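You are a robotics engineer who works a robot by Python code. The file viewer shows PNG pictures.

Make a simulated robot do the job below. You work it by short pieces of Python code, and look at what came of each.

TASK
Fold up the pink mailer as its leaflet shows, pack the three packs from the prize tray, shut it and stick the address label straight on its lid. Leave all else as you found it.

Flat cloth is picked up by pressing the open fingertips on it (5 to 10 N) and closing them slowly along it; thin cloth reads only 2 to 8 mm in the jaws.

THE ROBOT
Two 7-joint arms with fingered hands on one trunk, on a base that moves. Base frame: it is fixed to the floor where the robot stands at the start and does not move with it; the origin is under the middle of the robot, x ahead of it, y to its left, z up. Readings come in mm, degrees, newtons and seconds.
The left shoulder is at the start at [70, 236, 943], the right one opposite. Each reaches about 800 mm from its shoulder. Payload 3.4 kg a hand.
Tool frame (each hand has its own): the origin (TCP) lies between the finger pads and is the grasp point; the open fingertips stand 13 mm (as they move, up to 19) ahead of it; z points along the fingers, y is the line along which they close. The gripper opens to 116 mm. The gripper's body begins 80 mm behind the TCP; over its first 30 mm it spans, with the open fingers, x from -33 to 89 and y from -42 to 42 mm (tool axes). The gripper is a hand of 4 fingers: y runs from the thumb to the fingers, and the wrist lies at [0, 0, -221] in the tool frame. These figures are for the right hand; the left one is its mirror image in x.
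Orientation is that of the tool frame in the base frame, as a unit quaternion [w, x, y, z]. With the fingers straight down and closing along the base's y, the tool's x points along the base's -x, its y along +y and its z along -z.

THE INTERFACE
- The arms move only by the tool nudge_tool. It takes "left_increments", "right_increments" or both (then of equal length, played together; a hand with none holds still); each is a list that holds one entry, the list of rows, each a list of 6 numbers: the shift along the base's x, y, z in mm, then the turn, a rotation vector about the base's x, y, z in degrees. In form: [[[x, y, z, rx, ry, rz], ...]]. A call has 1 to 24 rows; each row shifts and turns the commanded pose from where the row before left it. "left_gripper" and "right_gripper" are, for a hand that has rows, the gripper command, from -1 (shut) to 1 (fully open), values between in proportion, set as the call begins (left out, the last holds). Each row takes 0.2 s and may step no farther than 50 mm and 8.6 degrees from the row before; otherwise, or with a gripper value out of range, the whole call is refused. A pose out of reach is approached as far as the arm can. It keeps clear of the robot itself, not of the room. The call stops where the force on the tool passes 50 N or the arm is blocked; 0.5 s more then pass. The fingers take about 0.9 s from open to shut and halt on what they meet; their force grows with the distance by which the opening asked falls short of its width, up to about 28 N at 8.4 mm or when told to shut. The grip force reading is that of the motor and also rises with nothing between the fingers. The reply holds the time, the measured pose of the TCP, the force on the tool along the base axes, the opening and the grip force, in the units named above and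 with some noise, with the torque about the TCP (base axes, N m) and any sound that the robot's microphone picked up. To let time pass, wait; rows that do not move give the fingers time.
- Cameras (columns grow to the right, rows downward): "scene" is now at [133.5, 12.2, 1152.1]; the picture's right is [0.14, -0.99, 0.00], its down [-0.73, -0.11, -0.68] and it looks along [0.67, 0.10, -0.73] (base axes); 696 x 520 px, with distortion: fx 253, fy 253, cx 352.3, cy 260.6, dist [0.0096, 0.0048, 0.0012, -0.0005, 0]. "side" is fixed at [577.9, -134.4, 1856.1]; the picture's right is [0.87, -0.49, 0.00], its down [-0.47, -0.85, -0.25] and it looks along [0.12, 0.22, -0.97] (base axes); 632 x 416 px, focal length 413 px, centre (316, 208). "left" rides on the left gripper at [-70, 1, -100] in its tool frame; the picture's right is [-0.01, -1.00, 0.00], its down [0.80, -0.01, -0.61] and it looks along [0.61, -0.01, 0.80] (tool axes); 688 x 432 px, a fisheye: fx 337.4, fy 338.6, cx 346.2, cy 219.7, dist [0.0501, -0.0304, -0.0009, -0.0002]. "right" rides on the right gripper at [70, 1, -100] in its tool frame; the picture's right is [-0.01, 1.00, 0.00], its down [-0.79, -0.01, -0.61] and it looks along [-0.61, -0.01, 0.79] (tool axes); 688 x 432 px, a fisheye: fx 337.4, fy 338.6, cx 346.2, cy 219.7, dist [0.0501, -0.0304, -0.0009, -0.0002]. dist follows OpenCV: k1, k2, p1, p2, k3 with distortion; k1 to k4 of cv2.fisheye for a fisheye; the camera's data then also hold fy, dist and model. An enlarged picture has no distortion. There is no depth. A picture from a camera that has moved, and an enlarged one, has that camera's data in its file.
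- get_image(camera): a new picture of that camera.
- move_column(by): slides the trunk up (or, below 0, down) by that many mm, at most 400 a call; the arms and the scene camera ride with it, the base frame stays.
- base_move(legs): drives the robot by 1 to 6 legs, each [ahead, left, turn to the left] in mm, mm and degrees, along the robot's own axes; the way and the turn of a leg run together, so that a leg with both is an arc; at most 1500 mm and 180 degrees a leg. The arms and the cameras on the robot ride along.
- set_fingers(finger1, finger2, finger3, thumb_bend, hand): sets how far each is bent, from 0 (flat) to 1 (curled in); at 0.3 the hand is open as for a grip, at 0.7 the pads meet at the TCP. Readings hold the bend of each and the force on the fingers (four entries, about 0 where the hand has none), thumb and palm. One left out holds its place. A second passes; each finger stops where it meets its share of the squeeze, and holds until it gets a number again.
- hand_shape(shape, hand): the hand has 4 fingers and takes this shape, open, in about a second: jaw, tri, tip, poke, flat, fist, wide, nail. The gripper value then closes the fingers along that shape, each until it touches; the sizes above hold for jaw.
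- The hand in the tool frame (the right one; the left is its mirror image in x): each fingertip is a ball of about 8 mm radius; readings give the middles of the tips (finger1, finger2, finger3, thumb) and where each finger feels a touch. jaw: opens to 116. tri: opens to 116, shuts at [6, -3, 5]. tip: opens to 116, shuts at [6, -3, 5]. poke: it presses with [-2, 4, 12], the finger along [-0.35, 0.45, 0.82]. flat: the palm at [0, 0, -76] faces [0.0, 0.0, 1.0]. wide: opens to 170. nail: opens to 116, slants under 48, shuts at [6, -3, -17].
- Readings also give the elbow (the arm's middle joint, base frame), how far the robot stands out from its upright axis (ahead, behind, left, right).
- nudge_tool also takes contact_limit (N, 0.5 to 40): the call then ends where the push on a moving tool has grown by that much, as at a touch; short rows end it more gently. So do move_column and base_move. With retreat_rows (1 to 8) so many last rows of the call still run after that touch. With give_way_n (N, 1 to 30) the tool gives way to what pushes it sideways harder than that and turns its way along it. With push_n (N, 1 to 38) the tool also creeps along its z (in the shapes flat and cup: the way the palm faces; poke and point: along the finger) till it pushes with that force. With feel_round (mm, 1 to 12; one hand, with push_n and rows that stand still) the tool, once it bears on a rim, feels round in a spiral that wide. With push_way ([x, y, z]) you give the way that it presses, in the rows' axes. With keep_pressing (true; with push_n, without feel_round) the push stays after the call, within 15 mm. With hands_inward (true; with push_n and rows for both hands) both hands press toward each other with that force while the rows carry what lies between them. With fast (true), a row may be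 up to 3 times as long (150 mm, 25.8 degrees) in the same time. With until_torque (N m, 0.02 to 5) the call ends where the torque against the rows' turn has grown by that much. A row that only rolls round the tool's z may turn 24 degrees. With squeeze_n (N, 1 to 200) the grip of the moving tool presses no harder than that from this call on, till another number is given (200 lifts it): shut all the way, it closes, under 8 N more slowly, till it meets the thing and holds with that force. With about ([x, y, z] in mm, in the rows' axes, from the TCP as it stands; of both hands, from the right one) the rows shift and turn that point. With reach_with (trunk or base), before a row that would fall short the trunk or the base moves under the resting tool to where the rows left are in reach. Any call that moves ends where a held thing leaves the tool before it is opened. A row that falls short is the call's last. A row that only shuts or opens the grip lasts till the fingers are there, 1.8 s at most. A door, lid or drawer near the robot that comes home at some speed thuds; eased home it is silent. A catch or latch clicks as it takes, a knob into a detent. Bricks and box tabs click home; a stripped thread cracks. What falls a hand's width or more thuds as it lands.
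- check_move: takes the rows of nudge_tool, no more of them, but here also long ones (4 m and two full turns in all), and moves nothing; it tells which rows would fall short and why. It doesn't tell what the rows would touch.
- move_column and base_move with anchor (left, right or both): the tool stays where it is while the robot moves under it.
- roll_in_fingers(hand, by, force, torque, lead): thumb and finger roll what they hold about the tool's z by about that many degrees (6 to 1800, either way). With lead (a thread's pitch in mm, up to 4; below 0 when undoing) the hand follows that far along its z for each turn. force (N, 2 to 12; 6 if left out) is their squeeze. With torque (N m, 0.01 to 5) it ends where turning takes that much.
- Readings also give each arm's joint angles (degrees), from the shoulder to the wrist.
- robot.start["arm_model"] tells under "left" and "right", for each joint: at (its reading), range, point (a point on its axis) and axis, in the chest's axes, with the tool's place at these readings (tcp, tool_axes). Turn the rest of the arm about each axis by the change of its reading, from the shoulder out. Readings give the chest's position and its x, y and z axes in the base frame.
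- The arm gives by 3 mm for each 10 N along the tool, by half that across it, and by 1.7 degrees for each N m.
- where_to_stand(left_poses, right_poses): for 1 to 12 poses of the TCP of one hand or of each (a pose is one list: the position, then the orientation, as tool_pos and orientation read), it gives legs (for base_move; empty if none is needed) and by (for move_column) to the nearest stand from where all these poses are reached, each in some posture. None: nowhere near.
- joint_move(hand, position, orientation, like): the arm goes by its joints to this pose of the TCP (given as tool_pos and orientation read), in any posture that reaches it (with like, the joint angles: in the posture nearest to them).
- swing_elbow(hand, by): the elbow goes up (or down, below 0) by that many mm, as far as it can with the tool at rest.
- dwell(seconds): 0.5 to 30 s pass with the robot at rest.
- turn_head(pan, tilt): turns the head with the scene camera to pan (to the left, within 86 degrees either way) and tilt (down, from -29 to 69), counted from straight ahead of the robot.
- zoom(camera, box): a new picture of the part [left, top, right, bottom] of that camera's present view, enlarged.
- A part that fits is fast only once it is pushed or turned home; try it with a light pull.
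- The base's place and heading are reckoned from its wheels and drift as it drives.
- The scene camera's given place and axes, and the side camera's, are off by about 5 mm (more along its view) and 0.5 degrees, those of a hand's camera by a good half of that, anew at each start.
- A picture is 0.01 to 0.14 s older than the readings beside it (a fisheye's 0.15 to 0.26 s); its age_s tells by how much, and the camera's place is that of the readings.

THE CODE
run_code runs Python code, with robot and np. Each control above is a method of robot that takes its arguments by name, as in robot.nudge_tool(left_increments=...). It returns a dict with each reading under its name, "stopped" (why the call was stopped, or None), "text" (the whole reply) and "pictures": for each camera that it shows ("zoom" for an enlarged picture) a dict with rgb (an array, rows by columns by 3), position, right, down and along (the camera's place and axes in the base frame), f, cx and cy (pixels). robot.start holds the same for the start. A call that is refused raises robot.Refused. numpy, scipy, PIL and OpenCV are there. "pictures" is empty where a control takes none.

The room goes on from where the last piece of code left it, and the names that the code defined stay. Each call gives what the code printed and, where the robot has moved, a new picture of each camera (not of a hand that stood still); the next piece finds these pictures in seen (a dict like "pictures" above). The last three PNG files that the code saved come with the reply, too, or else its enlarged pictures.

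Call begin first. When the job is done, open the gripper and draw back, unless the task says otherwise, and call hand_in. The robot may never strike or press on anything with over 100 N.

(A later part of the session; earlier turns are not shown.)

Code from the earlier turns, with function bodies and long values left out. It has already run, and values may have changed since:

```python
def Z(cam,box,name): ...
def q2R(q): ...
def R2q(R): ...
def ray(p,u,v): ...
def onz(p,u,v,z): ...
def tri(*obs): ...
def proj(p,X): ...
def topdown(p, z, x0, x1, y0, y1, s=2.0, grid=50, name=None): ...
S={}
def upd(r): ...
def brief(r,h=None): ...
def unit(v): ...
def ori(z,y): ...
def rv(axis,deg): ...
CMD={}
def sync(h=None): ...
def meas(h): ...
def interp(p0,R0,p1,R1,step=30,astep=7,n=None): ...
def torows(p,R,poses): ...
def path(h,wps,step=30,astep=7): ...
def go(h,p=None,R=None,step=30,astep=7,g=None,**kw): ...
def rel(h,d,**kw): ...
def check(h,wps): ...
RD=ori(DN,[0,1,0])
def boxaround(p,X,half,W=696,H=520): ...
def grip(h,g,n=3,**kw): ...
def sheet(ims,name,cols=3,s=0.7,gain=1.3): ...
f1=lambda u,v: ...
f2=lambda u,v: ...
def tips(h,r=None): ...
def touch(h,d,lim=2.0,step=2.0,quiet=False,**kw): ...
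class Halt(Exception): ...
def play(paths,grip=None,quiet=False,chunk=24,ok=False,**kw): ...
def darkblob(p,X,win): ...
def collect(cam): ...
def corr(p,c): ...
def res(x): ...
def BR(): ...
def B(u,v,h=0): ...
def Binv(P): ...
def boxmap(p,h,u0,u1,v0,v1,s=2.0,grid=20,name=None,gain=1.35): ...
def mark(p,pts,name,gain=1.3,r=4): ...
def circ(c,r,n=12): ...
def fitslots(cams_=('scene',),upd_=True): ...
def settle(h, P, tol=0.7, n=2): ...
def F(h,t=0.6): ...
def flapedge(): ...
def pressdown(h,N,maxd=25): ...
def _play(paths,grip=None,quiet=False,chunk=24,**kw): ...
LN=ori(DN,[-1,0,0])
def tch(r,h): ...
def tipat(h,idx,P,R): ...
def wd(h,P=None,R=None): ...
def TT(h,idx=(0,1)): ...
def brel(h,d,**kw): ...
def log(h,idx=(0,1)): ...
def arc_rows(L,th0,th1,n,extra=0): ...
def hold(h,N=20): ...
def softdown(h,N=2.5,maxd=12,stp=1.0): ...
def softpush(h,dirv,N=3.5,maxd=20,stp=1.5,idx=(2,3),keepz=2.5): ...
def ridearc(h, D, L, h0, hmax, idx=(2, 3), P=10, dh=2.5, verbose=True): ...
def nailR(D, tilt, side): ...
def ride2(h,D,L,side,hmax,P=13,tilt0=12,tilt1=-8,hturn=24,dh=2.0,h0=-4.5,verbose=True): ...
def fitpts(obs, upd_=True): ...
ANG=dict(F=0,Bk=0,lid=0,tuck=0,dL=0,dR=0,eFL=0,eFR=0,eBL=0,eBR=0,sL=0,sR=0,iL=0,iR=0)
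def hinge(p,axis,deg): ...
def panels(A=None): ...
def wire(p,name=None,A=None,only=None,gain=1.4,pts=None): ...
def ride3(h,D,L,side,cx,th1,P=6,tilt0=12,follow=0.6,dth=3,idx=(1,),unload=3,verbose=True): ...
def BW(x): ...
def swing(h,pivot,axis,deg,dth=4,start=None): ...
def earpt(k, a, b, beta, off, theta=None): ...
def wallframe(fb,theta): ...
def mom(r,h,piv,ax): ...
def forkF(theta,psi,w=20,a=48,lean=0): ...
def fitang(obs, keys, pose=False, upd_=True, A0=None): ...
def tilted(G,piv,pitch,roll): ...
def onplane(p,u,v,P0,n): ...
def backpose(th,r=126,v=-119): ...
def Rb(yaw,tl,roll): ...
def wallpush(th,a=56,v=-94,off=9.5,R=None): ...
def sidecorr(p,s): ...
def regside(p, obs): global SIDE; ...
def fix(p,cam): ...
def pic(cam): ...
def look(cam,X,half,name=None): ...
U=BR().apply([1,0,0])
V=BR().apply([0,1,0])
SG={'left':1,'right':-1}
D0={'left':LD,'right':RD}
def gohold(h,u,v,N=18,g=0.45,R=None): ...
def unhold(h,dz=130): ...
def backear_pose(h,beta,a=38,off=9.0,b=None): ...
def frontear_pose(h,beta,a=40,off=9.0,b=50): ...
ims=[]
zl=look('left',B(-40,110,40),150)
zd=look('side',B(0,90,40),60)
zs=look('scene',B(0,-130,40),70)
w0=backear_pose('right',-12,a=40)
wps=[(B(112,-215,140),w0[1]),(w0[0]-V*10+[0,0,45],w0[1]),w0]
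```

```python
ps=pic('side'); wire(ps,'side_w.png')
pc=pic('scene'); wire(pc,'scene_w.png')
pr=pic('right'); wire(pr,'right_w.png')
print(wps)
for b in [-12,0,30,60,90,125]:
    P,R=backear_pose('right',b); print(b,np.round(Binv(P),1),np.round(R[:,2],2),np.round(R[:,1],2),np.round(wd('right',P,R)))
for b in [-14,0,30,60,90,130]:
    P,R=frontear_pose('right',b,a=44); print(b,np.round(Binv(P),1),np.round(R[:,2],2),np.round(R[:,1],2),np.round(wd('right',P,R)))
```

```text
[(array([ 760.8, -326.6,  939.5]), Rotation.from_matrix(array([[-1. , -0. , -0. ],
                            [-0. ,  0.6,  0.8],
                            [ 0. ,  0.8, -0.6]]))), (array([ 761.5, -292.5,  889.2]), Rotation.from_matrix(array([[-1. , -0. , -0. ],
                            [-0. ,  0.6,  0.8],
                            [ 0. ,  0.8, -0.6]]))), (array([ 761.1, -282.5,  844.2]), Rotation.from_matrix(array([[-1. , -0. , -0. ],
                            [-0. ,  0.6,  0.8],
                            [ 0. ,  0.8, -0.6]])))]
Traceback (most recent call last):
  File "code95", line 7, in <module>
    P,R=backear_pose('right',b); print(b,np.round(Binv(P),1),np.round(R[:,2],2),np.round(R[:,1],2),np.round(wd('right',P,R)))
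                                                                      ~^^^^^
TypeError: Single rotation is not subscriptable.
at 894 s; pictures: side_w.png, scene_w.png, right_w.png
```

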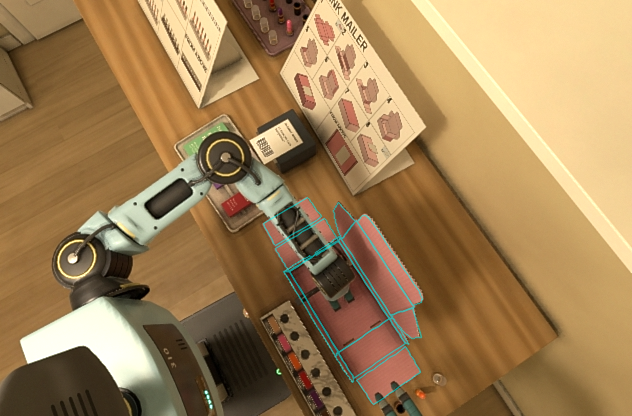

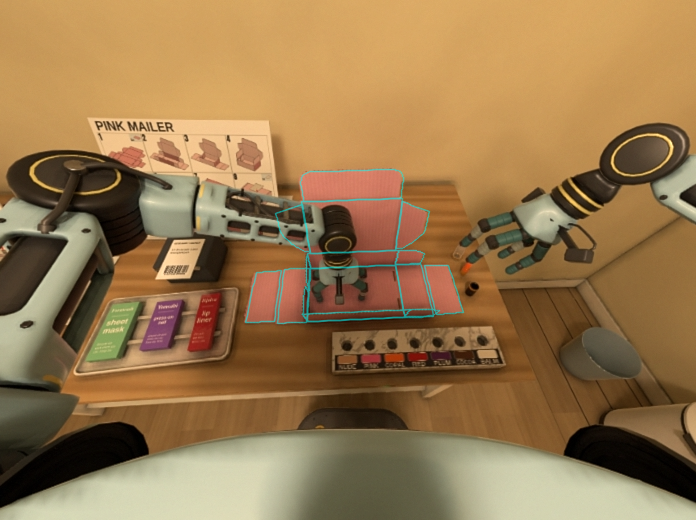

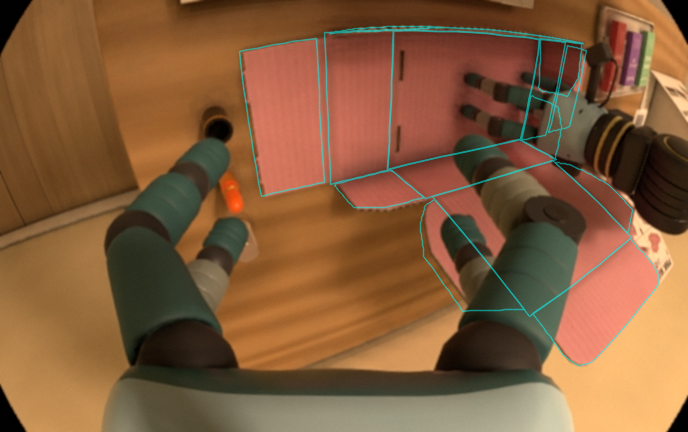

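```python
def show(h,P,R,tag=''):
    M=R.as_matrix(); print(tag,'B',np.round(Binv(P),1),'z',np.round(M[:,2],2),'y',np.round(M[:,1],2),'x',np.round(M[:,0],2),'wd',np.round(wd(h,P,R)))
for b in [-12,0,30,60,90,125]:
    show('right',*backear_pose('right',b),b)
for b in [-14,0,30,60,90,130]:
    show('right',*frontear_pose('right',b,a=44),b)
show('right',*CMD['right'],'now')
import dis
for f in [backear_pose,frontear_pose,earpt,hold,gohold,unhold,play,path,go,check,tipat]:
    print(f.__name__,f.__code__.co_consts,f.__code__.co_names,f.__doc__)
```

```text
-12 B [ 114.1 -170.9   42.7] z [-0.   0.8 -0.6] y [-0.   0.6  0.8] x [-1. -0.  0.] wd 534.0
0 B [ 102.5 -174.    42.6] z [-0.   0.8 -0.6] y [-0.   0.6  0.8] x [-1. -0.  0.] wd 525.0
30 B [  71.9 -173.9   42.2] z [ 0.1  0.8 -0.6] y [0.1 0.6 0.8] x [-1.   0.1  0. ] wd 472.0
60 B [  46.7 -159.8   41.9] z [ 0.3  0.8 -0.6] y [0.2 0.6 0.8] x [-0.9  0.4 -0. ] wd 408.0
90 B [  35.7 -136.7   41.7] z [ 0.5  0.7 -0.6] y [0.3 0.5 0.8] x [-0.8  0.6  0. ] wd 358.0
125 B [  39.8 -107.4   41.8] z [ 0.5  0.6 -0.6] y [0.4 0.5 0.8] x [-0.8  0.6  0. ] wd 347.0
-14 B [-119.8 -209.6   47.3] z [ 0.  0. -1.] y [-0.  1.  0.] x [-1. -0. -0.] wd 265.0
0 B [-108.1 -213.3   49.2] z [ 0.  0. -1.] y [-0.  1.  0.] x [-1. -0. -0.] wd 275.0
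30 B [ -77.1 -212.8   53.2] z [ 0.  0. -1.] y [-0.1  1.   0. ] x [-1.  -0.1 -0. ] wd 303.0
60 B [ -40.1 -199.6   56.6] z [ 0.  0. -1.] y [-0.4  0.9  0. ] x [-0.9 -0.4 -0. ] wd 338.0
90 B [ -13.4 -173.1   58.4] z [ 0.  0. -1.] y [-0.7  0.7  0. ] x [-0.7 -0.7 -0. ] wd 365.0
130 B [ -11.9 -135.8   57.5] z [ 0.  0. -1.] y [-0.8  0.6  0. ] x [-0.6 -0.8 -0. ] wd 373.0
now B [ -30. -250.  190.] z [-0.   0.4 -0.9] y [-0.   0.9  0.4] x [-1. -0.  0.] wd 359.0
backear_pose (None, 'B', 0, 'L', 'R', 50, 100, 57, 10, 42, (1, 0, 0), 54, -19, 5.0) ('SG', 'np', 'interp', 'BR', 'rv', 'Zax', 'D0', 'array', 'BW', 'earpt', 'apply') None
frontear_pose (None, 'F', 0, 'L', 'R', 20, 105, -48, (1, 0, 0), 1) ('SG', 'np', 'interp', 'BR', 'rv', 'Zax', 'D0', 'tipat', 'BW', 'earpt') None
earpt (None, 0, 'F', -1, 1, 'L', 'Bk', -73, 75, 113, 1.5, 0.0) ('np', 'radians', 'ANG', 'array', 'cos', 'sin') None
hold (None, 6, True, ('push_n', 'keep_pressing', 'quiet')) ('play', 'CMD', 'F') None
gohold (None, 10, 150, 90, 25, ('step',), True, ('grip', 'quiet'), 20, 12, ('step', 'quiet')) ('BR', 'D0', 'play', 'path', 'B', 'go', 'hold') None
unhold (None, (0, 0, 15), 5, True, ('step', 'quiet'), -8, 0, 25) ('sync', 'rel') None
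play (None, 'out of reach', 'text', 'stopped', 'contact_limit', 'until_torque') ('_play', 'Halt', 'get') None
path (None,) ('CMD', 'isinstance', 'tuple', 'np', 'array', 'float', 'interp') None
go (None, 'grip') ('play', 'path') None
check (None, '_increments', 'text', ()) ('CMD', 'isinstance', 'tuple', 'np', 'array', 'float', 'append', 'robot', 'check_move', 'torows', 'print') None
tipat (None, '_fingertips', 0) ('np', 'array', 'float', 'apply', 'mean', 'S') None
at 894 s; pictures: none, as the robot has not moved
```

```python
grip('right',-0.97,n=5,quiet=True)
r=play({'right':path('right',wps[:2],step=20,astep=6)},quiet=True)
log('right')
pr=pic('right'); wire(pr,'right_w.png')
pc=look('scene',B(90,-170,50),140,'z.png')
```

```text
[ 113.2 -173.3   84.6] F [ 0.6 -0.4 -0.1] [0.0, 0.0, 0.1, 0.0, 0.0] [] []
at 902 s; pictures: scene, right, side, right_w.png, z.png
```

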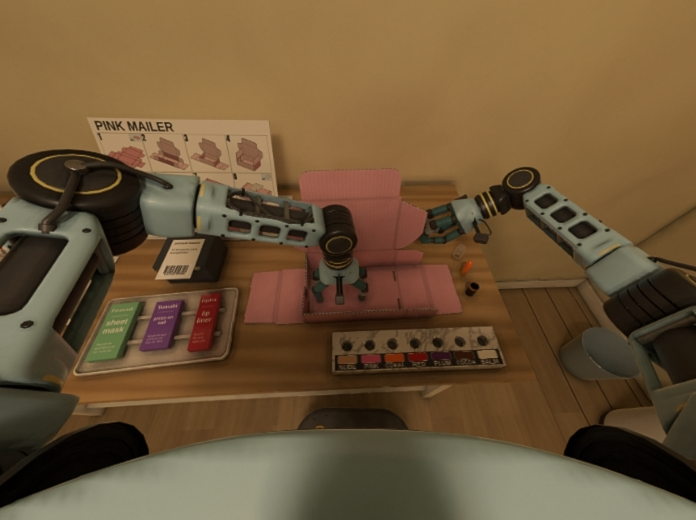

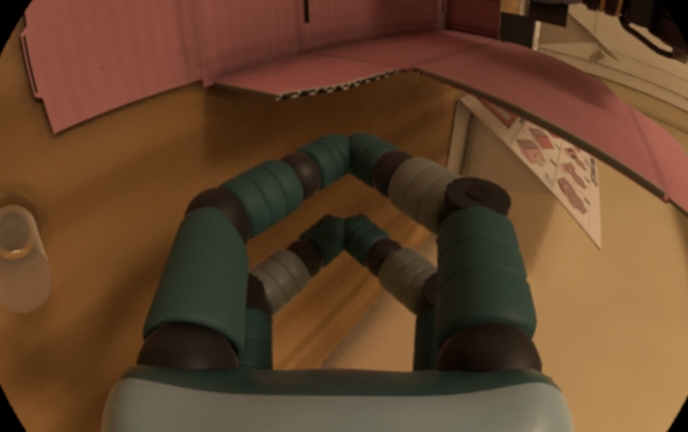

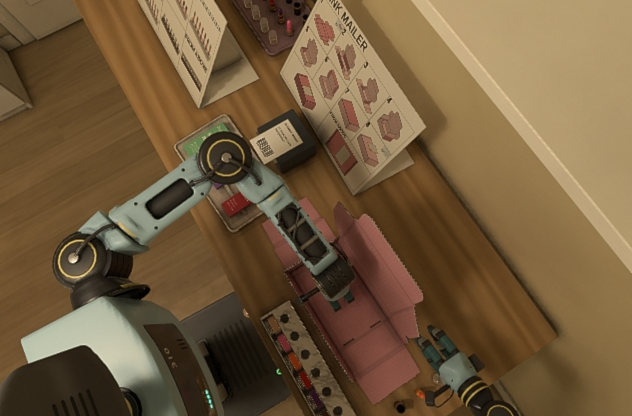

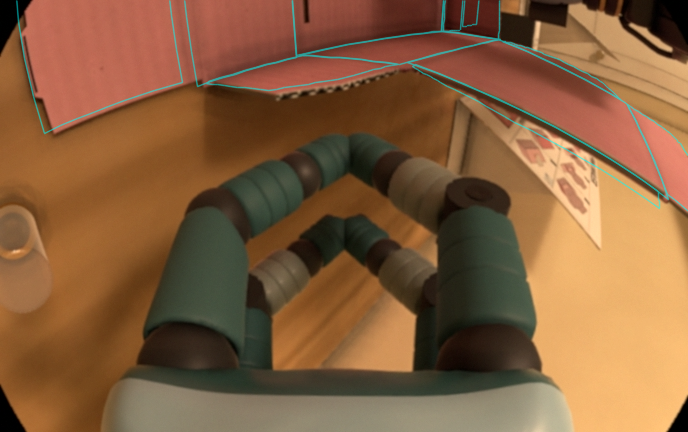

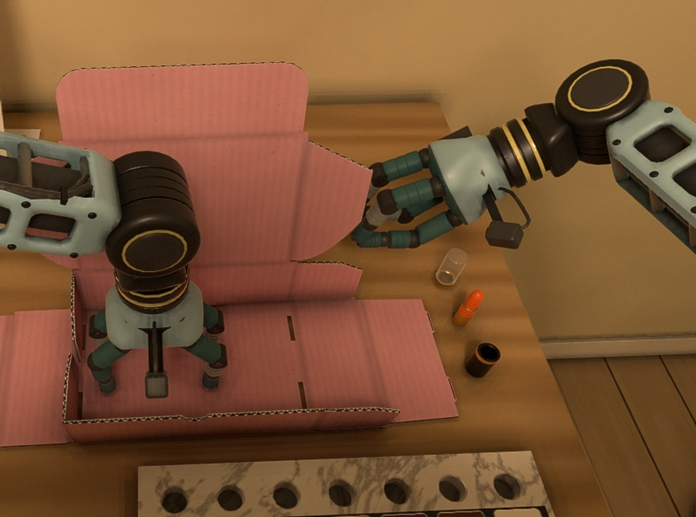

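```python
r=play({'right':path('right',[w0],step=8,astep=4)},quiet=True); log('right')
for bs in ([-6,0,6,12],[18,24,30,36],[42,48,54,60]):
    r=play({'right':path('right',[backear_pose('right',b) for b in bs],step=10,astep=4)},quiet=True); log('right'); print('  L',S['left_ft_force'])
pc=look('scene',B(60,-150,50),140,'z.png')
```

```text
[ 113.8 -164.7   40.8] F [-0.1  0.3 -0.4] [0.0, 0.1, 0.0, 0.0, 0.1] [] []
[  91.2 -166.8   38.6] F [ 1.1 -0.5  0.5] [0.1, 0.0, 0.0, 0.0, 0.1] [] []
  L [0.6, 2.1, 17.9]
[  68.3 -166.4   37. ] F [0.8 0.3 0.1] [0.1, 0.0, 0.0, 0.1, 0.0] [] []
  L [-1.6, 2.3, 19.4]
[  49.6 -155.3   36.4] F [1.3 0.  0. ] [0.0, 0.0, 0.0, 0.0, 0.0] [] []
  L [-0.4, 0.8, 18.6]
at 908 s; pictures: scene, right, side, z.png
```

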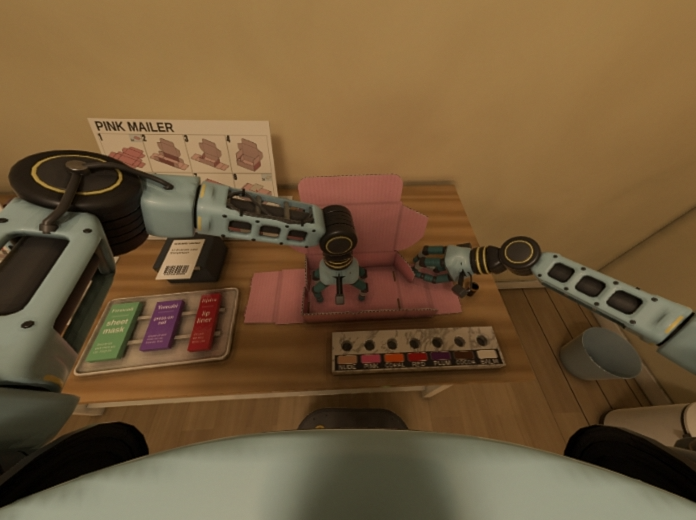

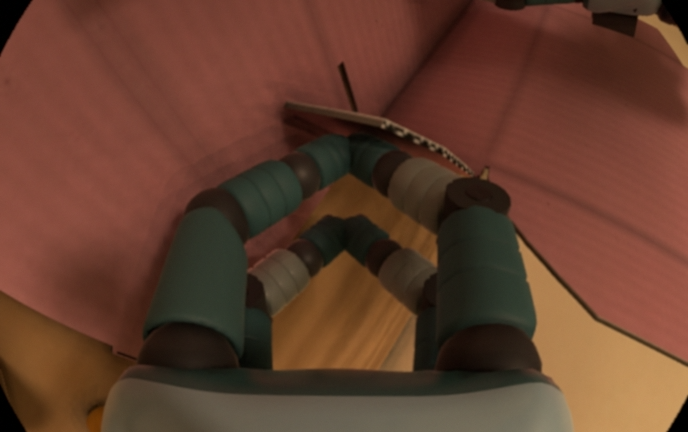

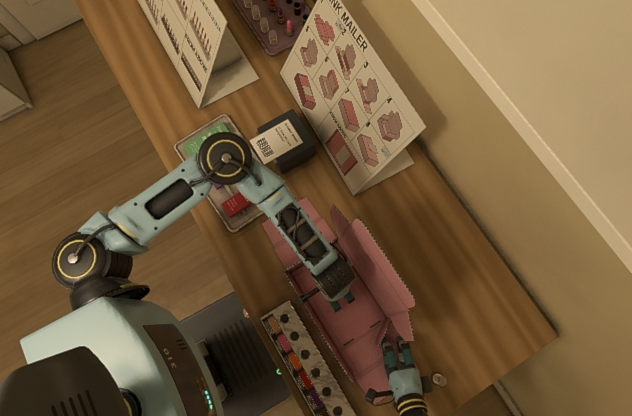

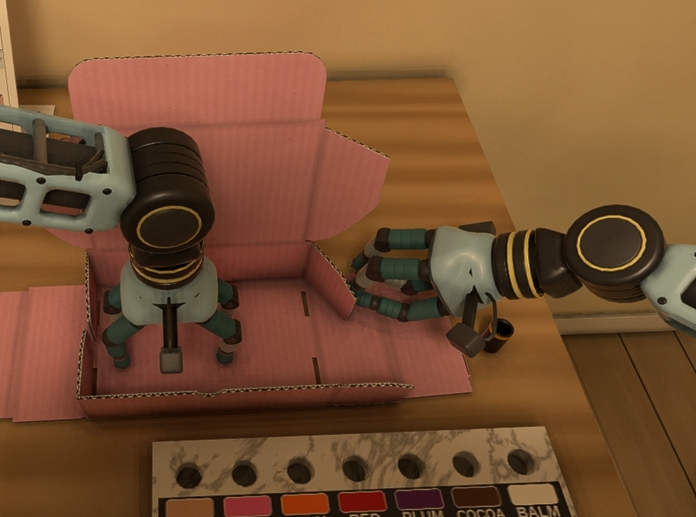

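```python
for bs in ([66,72,78,84],[90,96,102,108],[114,120,125]):
    r=play({'right':path('right',[backear_pose('right',b) for b in bs],step=10,astep=4)},quiet=True); log('right'); print('  L',S['left_ft_force'])
pc=look('scene',B(60,-110,50),140,'z1.png')
r=play({'right':path('right',[backear_pose('right',b) for b in [110,100,90,80,70]],step=10,astep=4)},quiet=True); log('right')
pc=look('scene',B(60,-110,50),140,'z2.png'); wire(pc,'z2w.png',A=dict(ANG,eBR=90))
```

```text
[  39.7 -137.1   37. ] F [ 0.5 -1.9 -0.4] [0.0, 0.1, 0.0, 0.1, 0.0] [] []
  L [0.6, 1.9, 18.6]
[  40.4 -117.    37.2] F [-0.  -1.  -0.5] [0.0, 0.0, 0.0, 0.1, 0.1] [] []
  L [0.2, 1.8, 18.4]
[  44.4 -103.8   39.4] F [ 0.4 -1.2  0.2] [0.1, 0.0, 0.0, 0.1, 0.0] [] []
  L [0.3, 2.3, 18.3]
[  43.3 -148.8   37.4] F [ 0.4 -0.4 -1. ] [0.0, 0.0, 0.0, 0.1, 0.1] [] []
at 914 s; pictures: scene, right, side, z1.png, z2.png, z2w.png
```

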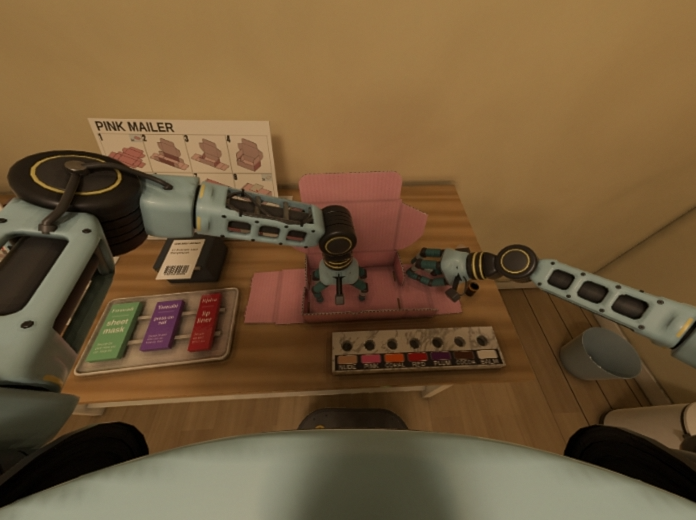

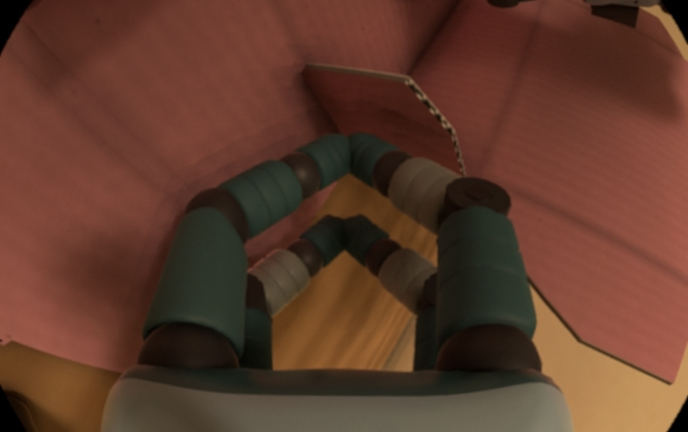

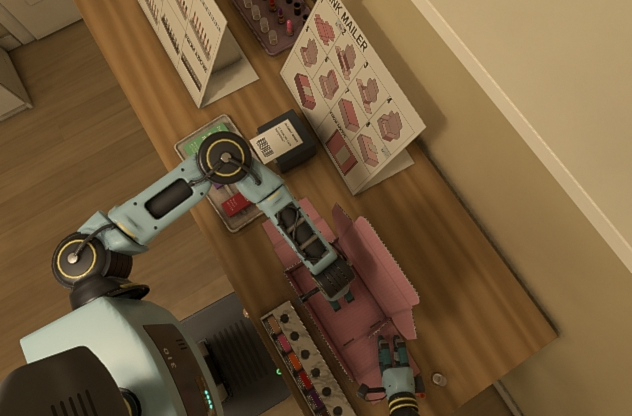

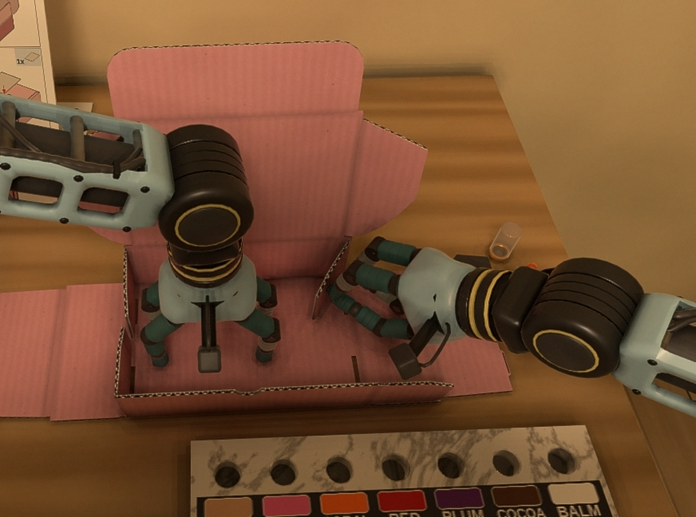

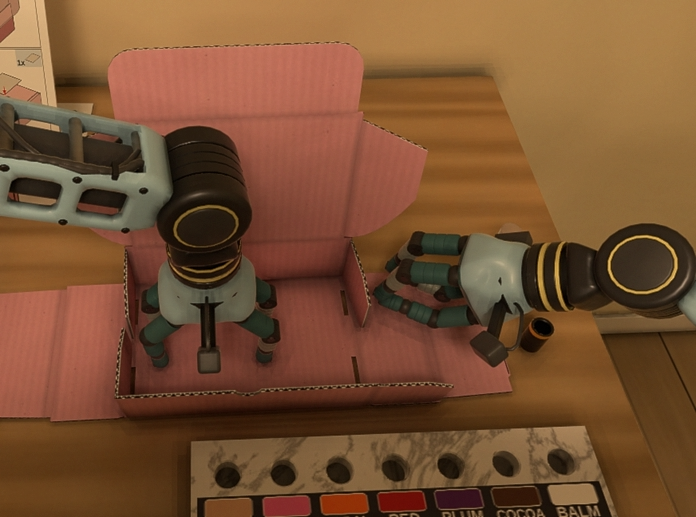

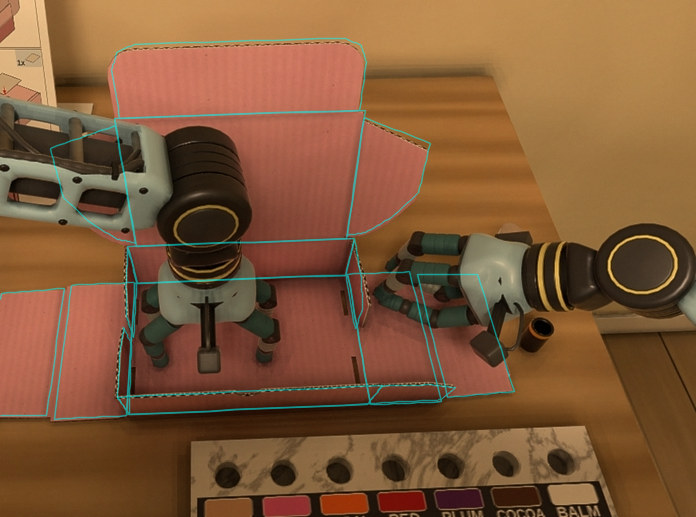

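```python
ANG['eBR']=85
P0,R0=CMD['right']
r=play({'right':path('right',[(B(30,-185,70),R0),(B(-10,-215,150),R0)],step=15,astep=5)},quiet=True)
grip('right',0.45,n=5,quiet=True)
f0=frontear_pose('right',-16,a=44)
wps=[(B(-60,-225,150),f0[1]),(f0[0]+[0,0,75],f0[1])]
check('right',wps+[f0]+[frontear_pose('right',b,a=44) for b in (30,60,90,130)])
show('right',*f0)
```

```text
right every row is in reach
right fingertips at the last pose, as now bent (base frame): [[583.0, -236.0, 845.0], [608.0, -206.0, 845.0], [684.0, -271.0, 846.0], [660.0, -300.0, 845.0]]
 B [-120.9 -208.9   47. ] z [ 0.  0. -1.] y [-0.  1.  0.] x [-1. -0. -0.] wd 265.0
at 919 s; pictures: scene, right, side
```

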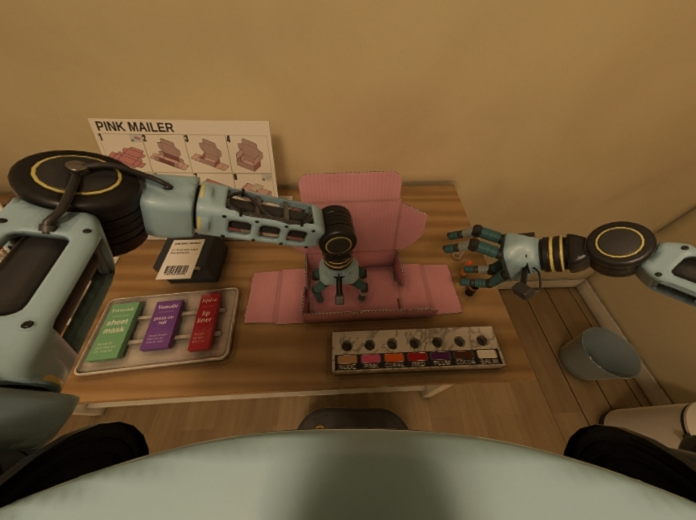

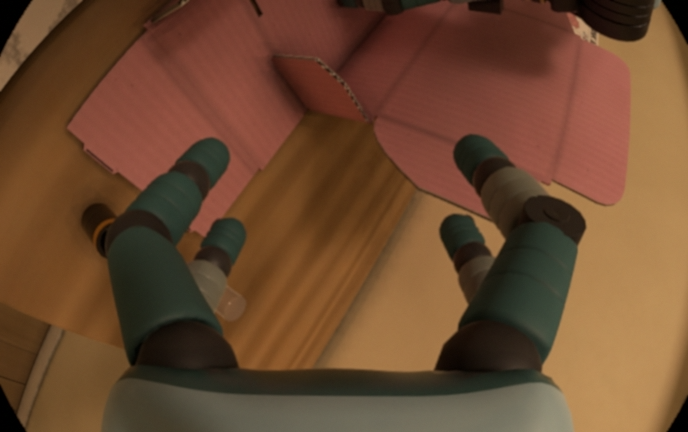

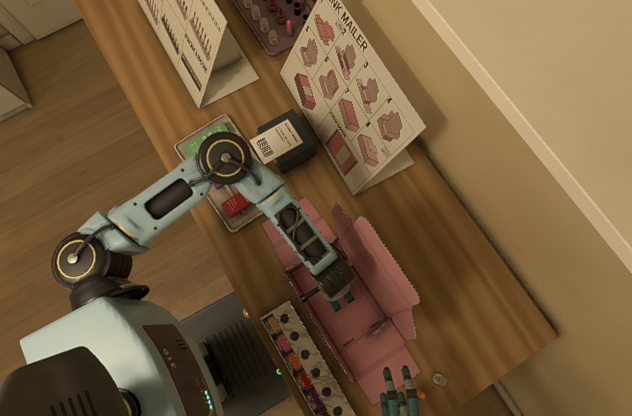

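```python
r=play({'right':path('right',wps,step=20,astep=6)},quiet=True); log('right')
r=play({'right':path('right',[f0],step=12,astep=6)},quiet=True); log('right')
pc=look('scene',B(-70,-150,50),120,'z1.png')
for bs in ([-8,0,6,12],[18,24,30,36],[42,48,54,60]):
    r=play({'right':path('right',[frontear_pose('right',b,a=44) for b in bs],step=10,astep=4)},quiet=True); log('right'); print('  L',S['left_ft_force'])
pc=look('scene',B(-50,-130,50),120,'z2.png')
```

```text
[-120.6 -160.4  110.2] F [-0.1  1.2 -0.5] [0.1, 0.1, 0.1, 0.0, 0.0] [] []
[-121.8 -158.    36.2] F [ 0.6 -0.2  1.5] [1.4, 0.1, 0.0, 0.0, 0.0] ['[[16.2, 54.8, 11.3], -, -, -]'] []
[ -98.1 -163.9   40. ] F [-0.5  0.   1.4] [0.1, 0.7, 0.0, 0.0, 0.1] ['[-, [-25.3, 56.5, -12.9], -, -]'] []
  L [0.1, 2.0, 18.9]
[ -76.9 -163.1   43.7] F [-1.8 -0.7 -1.3] [0.1, 1.2, 0.0, 0.0, 0.0] ['[-, [-25.7, 51.7, 5.0], -, -]'] []
  L [1.5, 0.4, 18.0]
[ -60.  -151.5   43.3] F [-0. -1. -1.] [0.0, 1.1, 0.1, 0.0, 0.1] ['[-, [-24.1, 56.5, -15.0], -, -]'] []
  L [0.2, 1.9, 17.9]
at 929 s; pictures: scene, right, side, z1.png, z2.png
```

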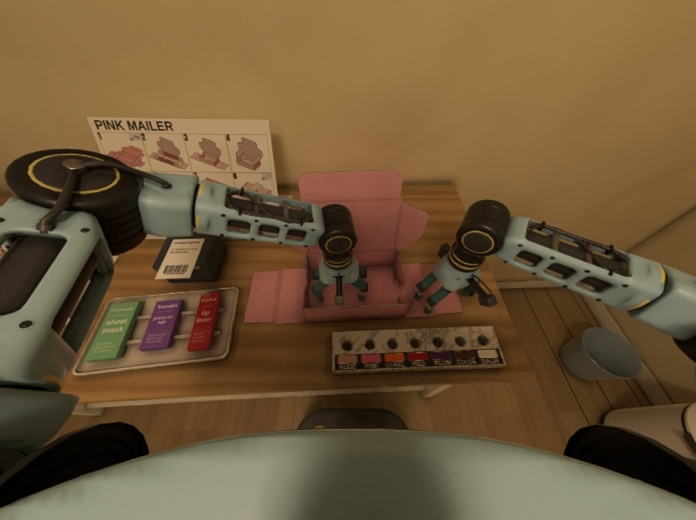

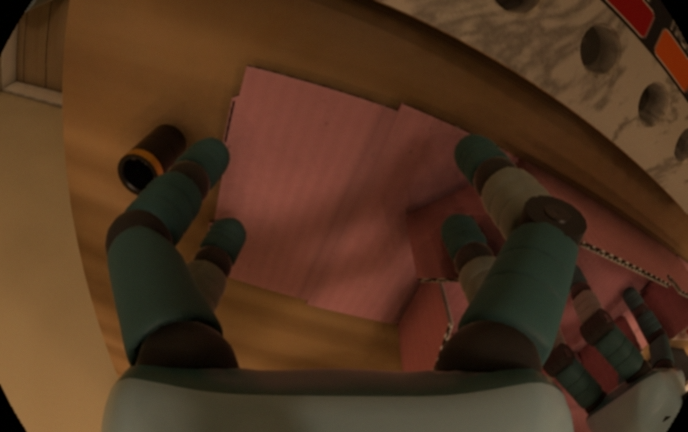

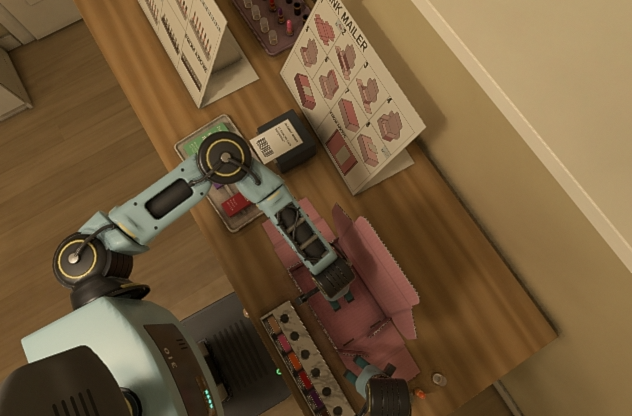

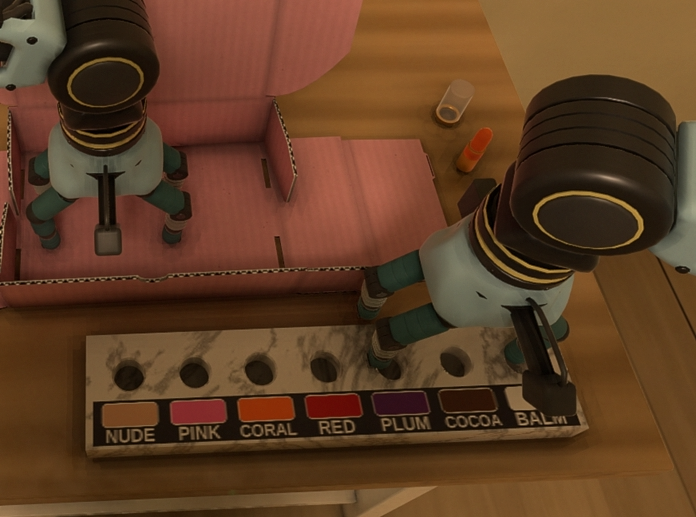

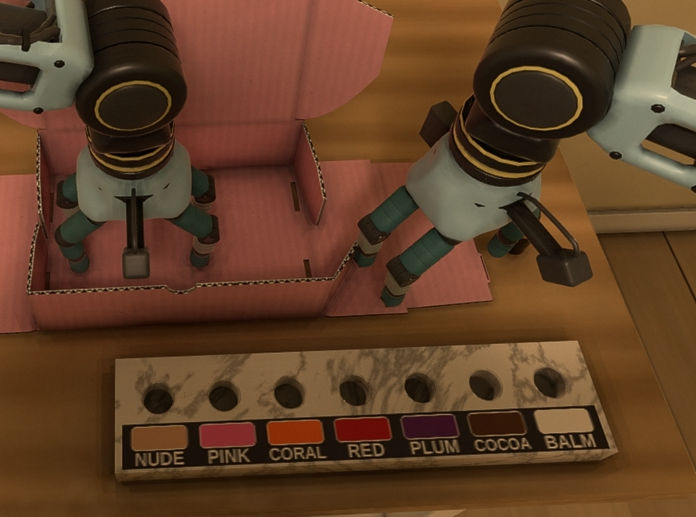

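```python
for bs in ([66,72,78,84],[90,96,102,108],[114,120,124,128]):
    r=play({'right':path('right',[frontear_pose('right',b,a=44) for b in bs],step=10,astep=4)},quiet=True); log('right'); print('  L',S['left_ft_force'])
pc=look('scene',B(-40,-100,50),120,'z1.png')
r=play({'right':path('right',[frontear_pose('right',b,a=44) for b in [118,108,98,88,76]],step=10,astep=4)},quiet=True); log('right')
pc=look('scene',B(-40,-100,50),120,'z2.png'); wire(pc,'z2w.png',A=dict(ANG,eFR=90))
```

```text
[ -47.9 -138.5   46.2] F [-0.1 -1.1  0. ] [0.1, 1.1, 0.0, 0.0, 0.1] ['[-, [-23.5, 57.7, -13.9], -, -]'] []
  L [0.8, 1.0, 19.0]
[ -43.2 -121.3   47.5] F [-0.2 -1.2 -0.1] [0.0, 1.1, 0.1, 0.1, 0.1] ['[-, [-21.9, 59.1, -14.5], -, -]'] []
  L [-0.1, 0.8, 17.1]
[ -50.1 -103.8   44. ] F [ 0.  -1.7  0.4] [0.1, 1.2, 0.0, 0.0, 0.0] ['[-, [-21.1, 60.8, -18.1], -, -]'] []
  L [-0.1, 1.7, 17.3]
[ -49.1 -143.8   45.6] F [-0.1  0.3 -0.5] [0.1, 0.1, 0.0, 0.0, 0.0] [] []
at 935 s; pictures: scene, right, side, z1.png, z2.png, z2w.png
```

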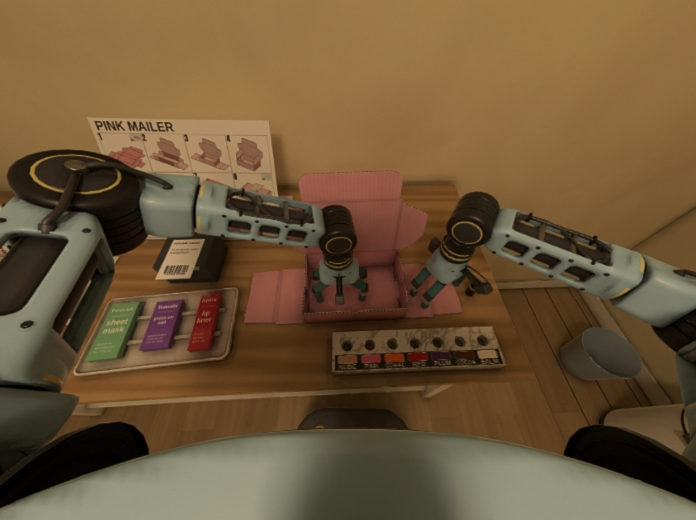

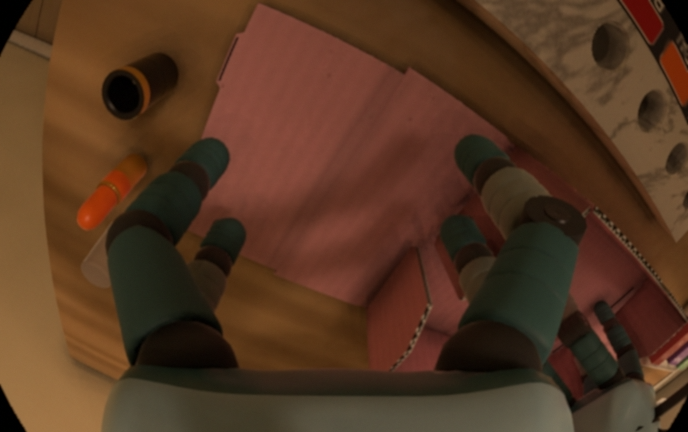

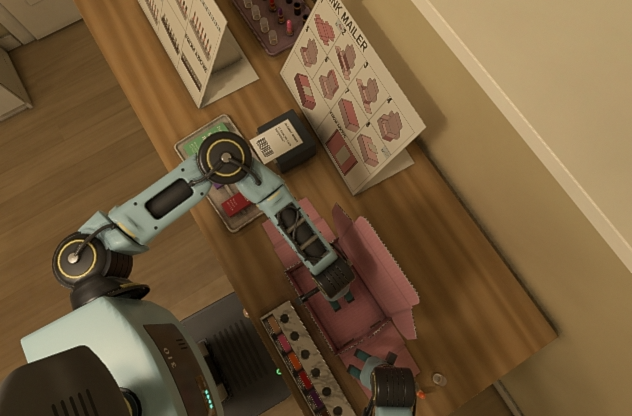

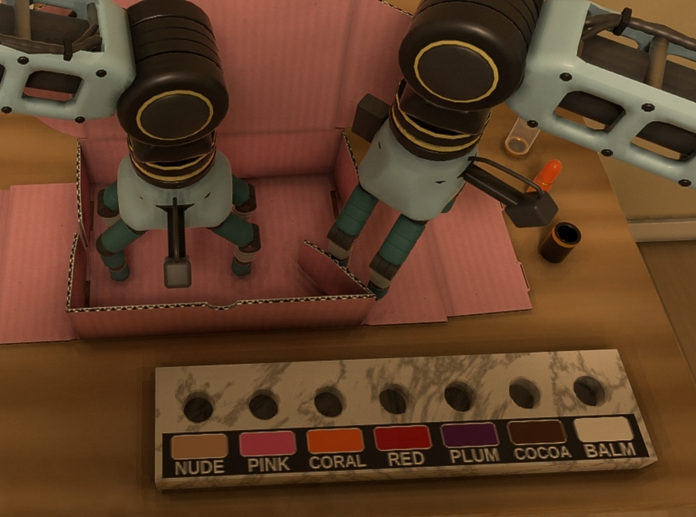

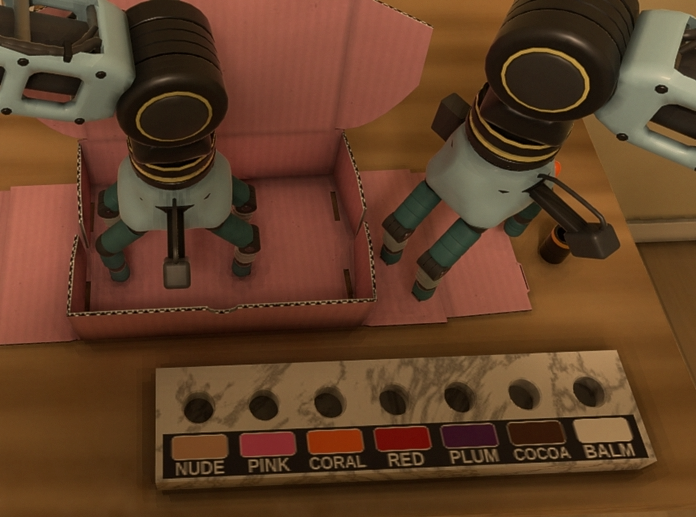

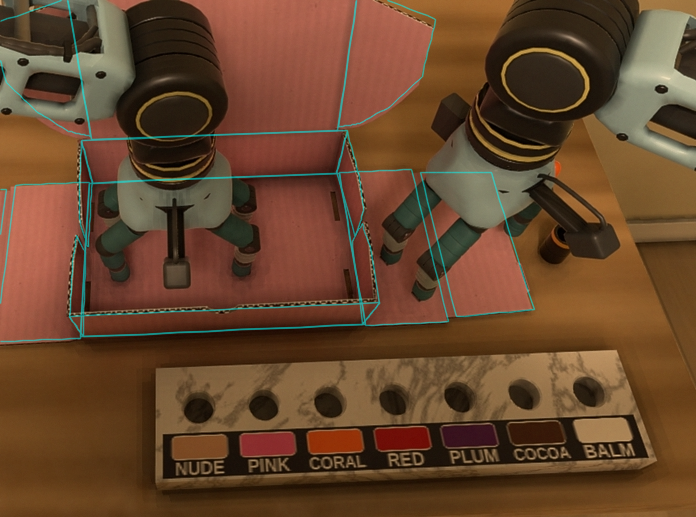

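```python
ANG['eFR']=88
P0,R0=CMD['right']
r=play({'right':path('right',[(P0+[0,-10,70],R0),(B(-30,-260,200),BR()*D0)],step=20,astep=6)},quiet=True)
print('LN',np.round(LN.as_matrix(),2)); print('D0',np.round(D0.as_matrix(),2)); print(SG)
A0={k:0 for k in ANG}
pn=panels(A0)
for k,v in (pn.items() if isinstance(pn,dict) else enumerate(pn)):
    print(k,np.round(np.array(v),1).tolist())
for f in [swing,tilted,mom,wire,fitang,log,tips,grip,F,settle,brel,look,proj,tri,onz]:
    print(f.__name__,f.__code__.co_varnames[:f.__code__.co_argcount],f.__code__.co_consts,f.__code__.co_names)
```

```text
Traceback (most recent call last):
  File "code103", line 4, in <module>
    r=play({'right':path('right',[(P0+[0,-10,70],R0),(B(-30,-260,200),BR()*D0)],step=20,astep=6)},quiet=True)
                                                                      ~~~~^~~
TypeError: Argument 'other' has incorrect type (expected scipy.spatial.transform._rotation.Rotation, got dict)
at 935 s; pictures: none, as the robot has not moved
```

```python
P0,R0=CMD['right']
r=play({'right':path('right',[(P0+[0,-10,70],R0),(B(-30,-260,200),BR()*D0['right'])],step=20,astep=6)},quiet=True)
print('LN',np.round(LN.as_matrix(),2)); print('D0',{k:np.round(v.as_matrix(),2).tolist() for k,v in D0.items()}); print(SG)
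A0={k:0 for k in ANG}
pn=panels(A0)
for k,v in (pn.items() if isinstance(pn,dict) else enumerate(pn)):
    print(k,np.round(np.array(v),1).tolist())
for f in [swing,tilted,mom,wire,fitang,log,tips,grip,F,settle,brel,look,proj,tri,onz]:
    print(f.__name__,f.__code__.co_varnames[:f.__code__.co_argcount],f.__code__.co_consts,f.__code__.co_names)
```

```text
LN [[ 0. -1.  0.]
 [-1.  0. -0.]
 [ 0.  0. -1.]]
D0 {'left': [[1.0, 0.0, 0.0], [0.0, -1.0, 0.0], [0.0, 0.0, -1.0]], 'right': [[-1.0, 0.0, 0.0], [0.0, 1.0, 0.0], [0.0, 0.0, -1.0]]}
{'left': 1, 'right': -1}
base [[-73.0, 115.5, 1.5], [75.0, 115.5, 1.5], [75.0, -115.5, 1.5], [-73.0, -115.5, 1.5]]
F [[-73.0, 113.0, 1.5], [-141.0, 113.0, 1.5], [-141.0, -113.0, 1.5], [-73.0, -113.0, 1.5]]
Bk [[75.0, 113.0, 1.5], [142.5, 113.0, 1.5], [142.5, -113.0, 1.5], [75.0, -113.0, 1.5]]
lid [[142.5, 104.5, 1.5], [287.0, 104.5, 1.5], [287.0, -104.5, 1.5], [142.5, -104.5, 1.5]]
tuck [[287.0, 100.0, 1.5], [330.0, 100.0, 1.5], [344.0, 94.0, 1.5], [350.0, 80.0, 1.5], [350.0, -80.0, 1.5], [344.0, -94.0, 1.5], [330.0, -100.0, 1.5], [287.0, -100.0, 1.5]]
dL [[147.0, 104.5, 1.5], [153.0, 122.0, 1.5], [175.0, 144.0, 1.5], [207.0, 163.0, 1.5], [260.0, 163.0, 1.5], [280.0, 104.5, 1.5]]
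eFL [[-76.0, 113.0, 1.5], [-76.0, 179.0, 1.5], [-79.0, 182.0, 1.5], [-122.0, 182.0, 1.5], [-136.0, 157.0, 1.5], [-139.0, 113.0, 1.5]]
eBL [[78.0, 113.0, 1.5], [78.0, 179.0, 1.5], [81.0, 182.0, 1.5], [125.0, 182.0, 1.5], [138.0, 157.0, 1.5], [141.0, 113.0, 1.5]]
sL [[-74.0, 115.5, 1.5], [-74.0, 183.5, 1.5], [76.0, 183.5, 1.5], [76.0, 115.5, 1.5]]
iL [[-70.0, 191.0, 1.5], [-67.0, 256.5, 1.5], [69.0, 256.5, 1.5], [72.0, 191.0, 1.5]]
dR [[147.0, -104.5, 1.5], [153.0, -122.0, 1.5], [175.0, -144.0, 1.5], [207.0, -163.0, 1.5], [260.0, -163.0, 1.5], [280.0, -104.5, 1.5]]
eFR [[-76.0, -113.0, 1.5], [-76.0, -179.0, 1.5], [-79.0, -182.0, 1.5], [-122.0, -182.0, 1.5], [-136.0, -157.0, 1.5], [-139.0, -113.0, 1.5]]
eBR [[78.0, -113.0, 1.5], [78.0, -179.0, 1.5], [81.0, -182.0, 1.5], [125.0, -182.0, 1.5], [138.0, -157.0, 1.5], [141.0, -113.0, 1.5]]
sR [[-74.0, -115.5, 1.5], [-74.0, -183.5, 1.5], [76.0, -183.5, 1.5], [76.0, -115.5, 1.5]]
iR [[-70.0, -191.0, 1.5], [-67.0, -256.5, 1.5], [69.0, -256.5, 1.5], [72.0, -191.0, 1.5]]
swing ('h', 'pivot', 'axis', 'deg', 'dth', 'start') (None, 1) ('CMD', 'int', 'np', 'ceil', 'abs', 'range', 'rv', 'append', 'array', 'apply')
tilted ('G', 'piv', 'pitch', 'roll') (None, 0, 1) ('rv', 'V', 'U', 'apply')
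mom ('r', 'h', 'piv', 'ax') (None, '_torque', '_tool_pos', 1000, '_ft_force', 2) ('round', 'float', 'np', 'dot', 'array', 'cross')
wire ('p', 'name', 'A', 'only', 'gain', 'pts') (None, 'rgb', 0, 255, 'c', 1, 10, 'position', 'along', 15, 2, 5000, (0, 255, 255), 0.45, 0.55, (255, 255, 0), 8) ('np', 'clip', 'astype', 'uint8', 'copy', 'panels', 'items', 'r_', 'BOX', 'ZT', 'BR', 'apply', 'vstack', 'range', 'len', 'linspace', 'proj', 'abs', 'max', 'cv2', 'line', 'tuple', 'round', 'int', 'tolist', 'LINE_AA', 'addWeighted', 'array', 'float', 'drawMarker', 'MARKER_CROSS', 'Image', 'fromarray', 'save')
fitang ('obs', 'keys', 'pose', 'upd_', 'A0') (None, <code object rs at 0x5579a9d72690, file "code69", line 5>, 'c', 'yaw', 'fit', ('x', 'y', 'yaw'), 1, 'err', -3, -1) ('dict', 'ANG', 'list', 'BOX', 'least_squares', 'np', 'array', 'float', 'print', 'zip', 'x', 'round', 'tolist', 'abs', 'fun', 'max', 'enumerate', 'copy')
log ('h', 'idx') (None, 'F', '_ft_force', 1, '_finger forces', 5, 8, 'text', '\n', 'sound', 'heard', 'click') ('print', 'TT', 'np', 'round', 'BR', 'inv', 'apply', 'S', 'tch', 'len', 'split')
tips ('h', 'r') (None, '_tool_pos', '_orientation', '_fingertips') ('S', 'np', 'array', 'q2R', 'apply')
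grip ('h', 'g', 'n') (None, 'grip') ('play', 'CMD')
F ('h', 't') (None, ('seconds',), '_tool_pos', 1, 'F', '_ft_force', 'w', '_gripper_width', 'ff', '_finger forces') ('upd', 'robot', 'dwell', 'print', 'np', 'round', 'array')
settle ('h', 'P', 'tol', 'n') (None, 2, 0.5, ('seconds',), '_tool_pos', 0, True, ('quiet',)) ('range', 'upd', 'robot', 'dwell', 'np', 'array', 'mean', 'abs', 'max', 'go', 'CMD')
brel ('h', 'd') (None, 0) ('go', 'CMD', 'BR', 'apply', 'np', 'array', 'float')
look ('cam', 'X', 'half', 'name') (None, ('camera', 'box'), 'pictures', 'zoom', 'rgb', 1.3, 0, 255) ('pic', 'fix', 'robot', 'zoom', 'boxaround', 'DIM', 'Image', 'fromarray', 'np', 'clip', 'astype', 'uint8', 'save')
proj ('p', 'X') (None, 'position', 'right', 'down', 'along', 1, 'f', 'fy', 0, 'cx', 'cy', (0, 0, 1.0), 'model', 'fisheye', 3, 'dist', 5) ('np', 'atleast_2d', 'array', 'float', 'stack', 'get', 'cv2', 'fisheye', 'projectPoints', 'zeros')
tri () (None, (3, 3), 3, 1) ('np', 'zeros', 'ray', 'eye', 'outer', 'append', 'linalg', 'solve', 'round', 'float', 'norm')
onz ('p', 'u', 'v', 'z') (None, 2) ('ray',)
at 938 s; pictures: scene, right, side
```

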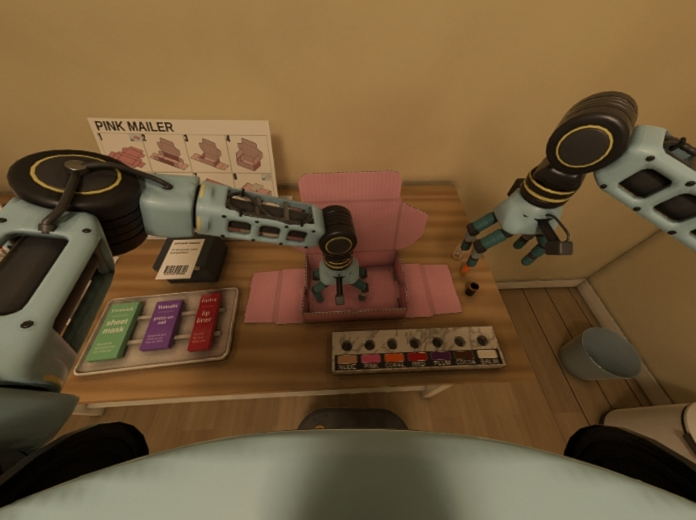

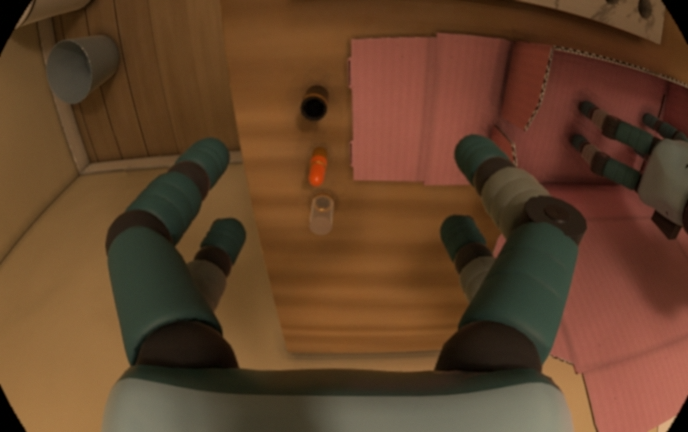

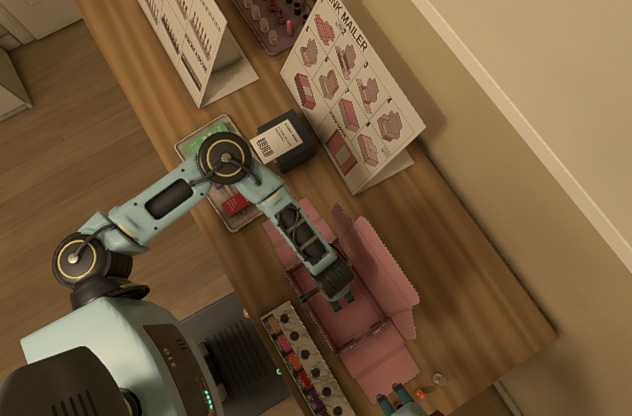

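```python
unhold('left')
def fwpose(v,a=54,th=None):
    th=ANG['F'] if th is None else th
    t=np.radians(th)
    R=BR()*rv([0,1,0],-(90-th))*LN
    return B(-73-a*np.cos(t),v,1.5+a*np.sin(t)),R
G=fwpose(-25)
show('left',*G); show('left',*CMD['left'])
print(tipat('right',(2,3),B(-10,-208,55),BR()*rv([1,0,0],70)*D0['right']))
up=G[1].apply([0,0,-1])
check('left',[(G[0]+up*70,G[1]),G]+[(lambda q:(B(0,115.5,0)+q.apply(G[0]-B(0,115.5,0)),q*G[1]))(rv(BR().apply([1,0,0]),-15))])
print(U,V)
```

```text
B [-81.4 -25.   54.8] z [ 0.2  0.  -1. ] y [-1.  -0.  -0.2] x [ 0. -1.  0.] wd 371.0
 B [-11.5  33.9 160.3] z [ 0.  0. -1.] y [ 0. -1.  0.] x [1. 0. 0.] wd 394.0
Traceback (most recent call last):
  File "code105", line 10, in <module>
    print(tipat('right',(2,3),B(-10,-208,55),BR()*rv([1,0,0],70)*D0['right']))
          ~~~~~^^^^^^^^^^^^^^^^^^^^^^^^^^^^^^^^^^^^^^^^^^^^^^^^^^^^^^^^^^^^^^
  File "code34", line 6, in tipat
    return np.array(P,float)-R.apply(np.mean(np.array(S[h+'_fingertips'])[idx],0))
                                             ~~~~~~~~~~~~~~~~~~~~~~~~~~~~^^^^^
IndexError: index 3 is out of bounds for axis 1 with size 3
at 941 s; pictures: scene, left, side
```

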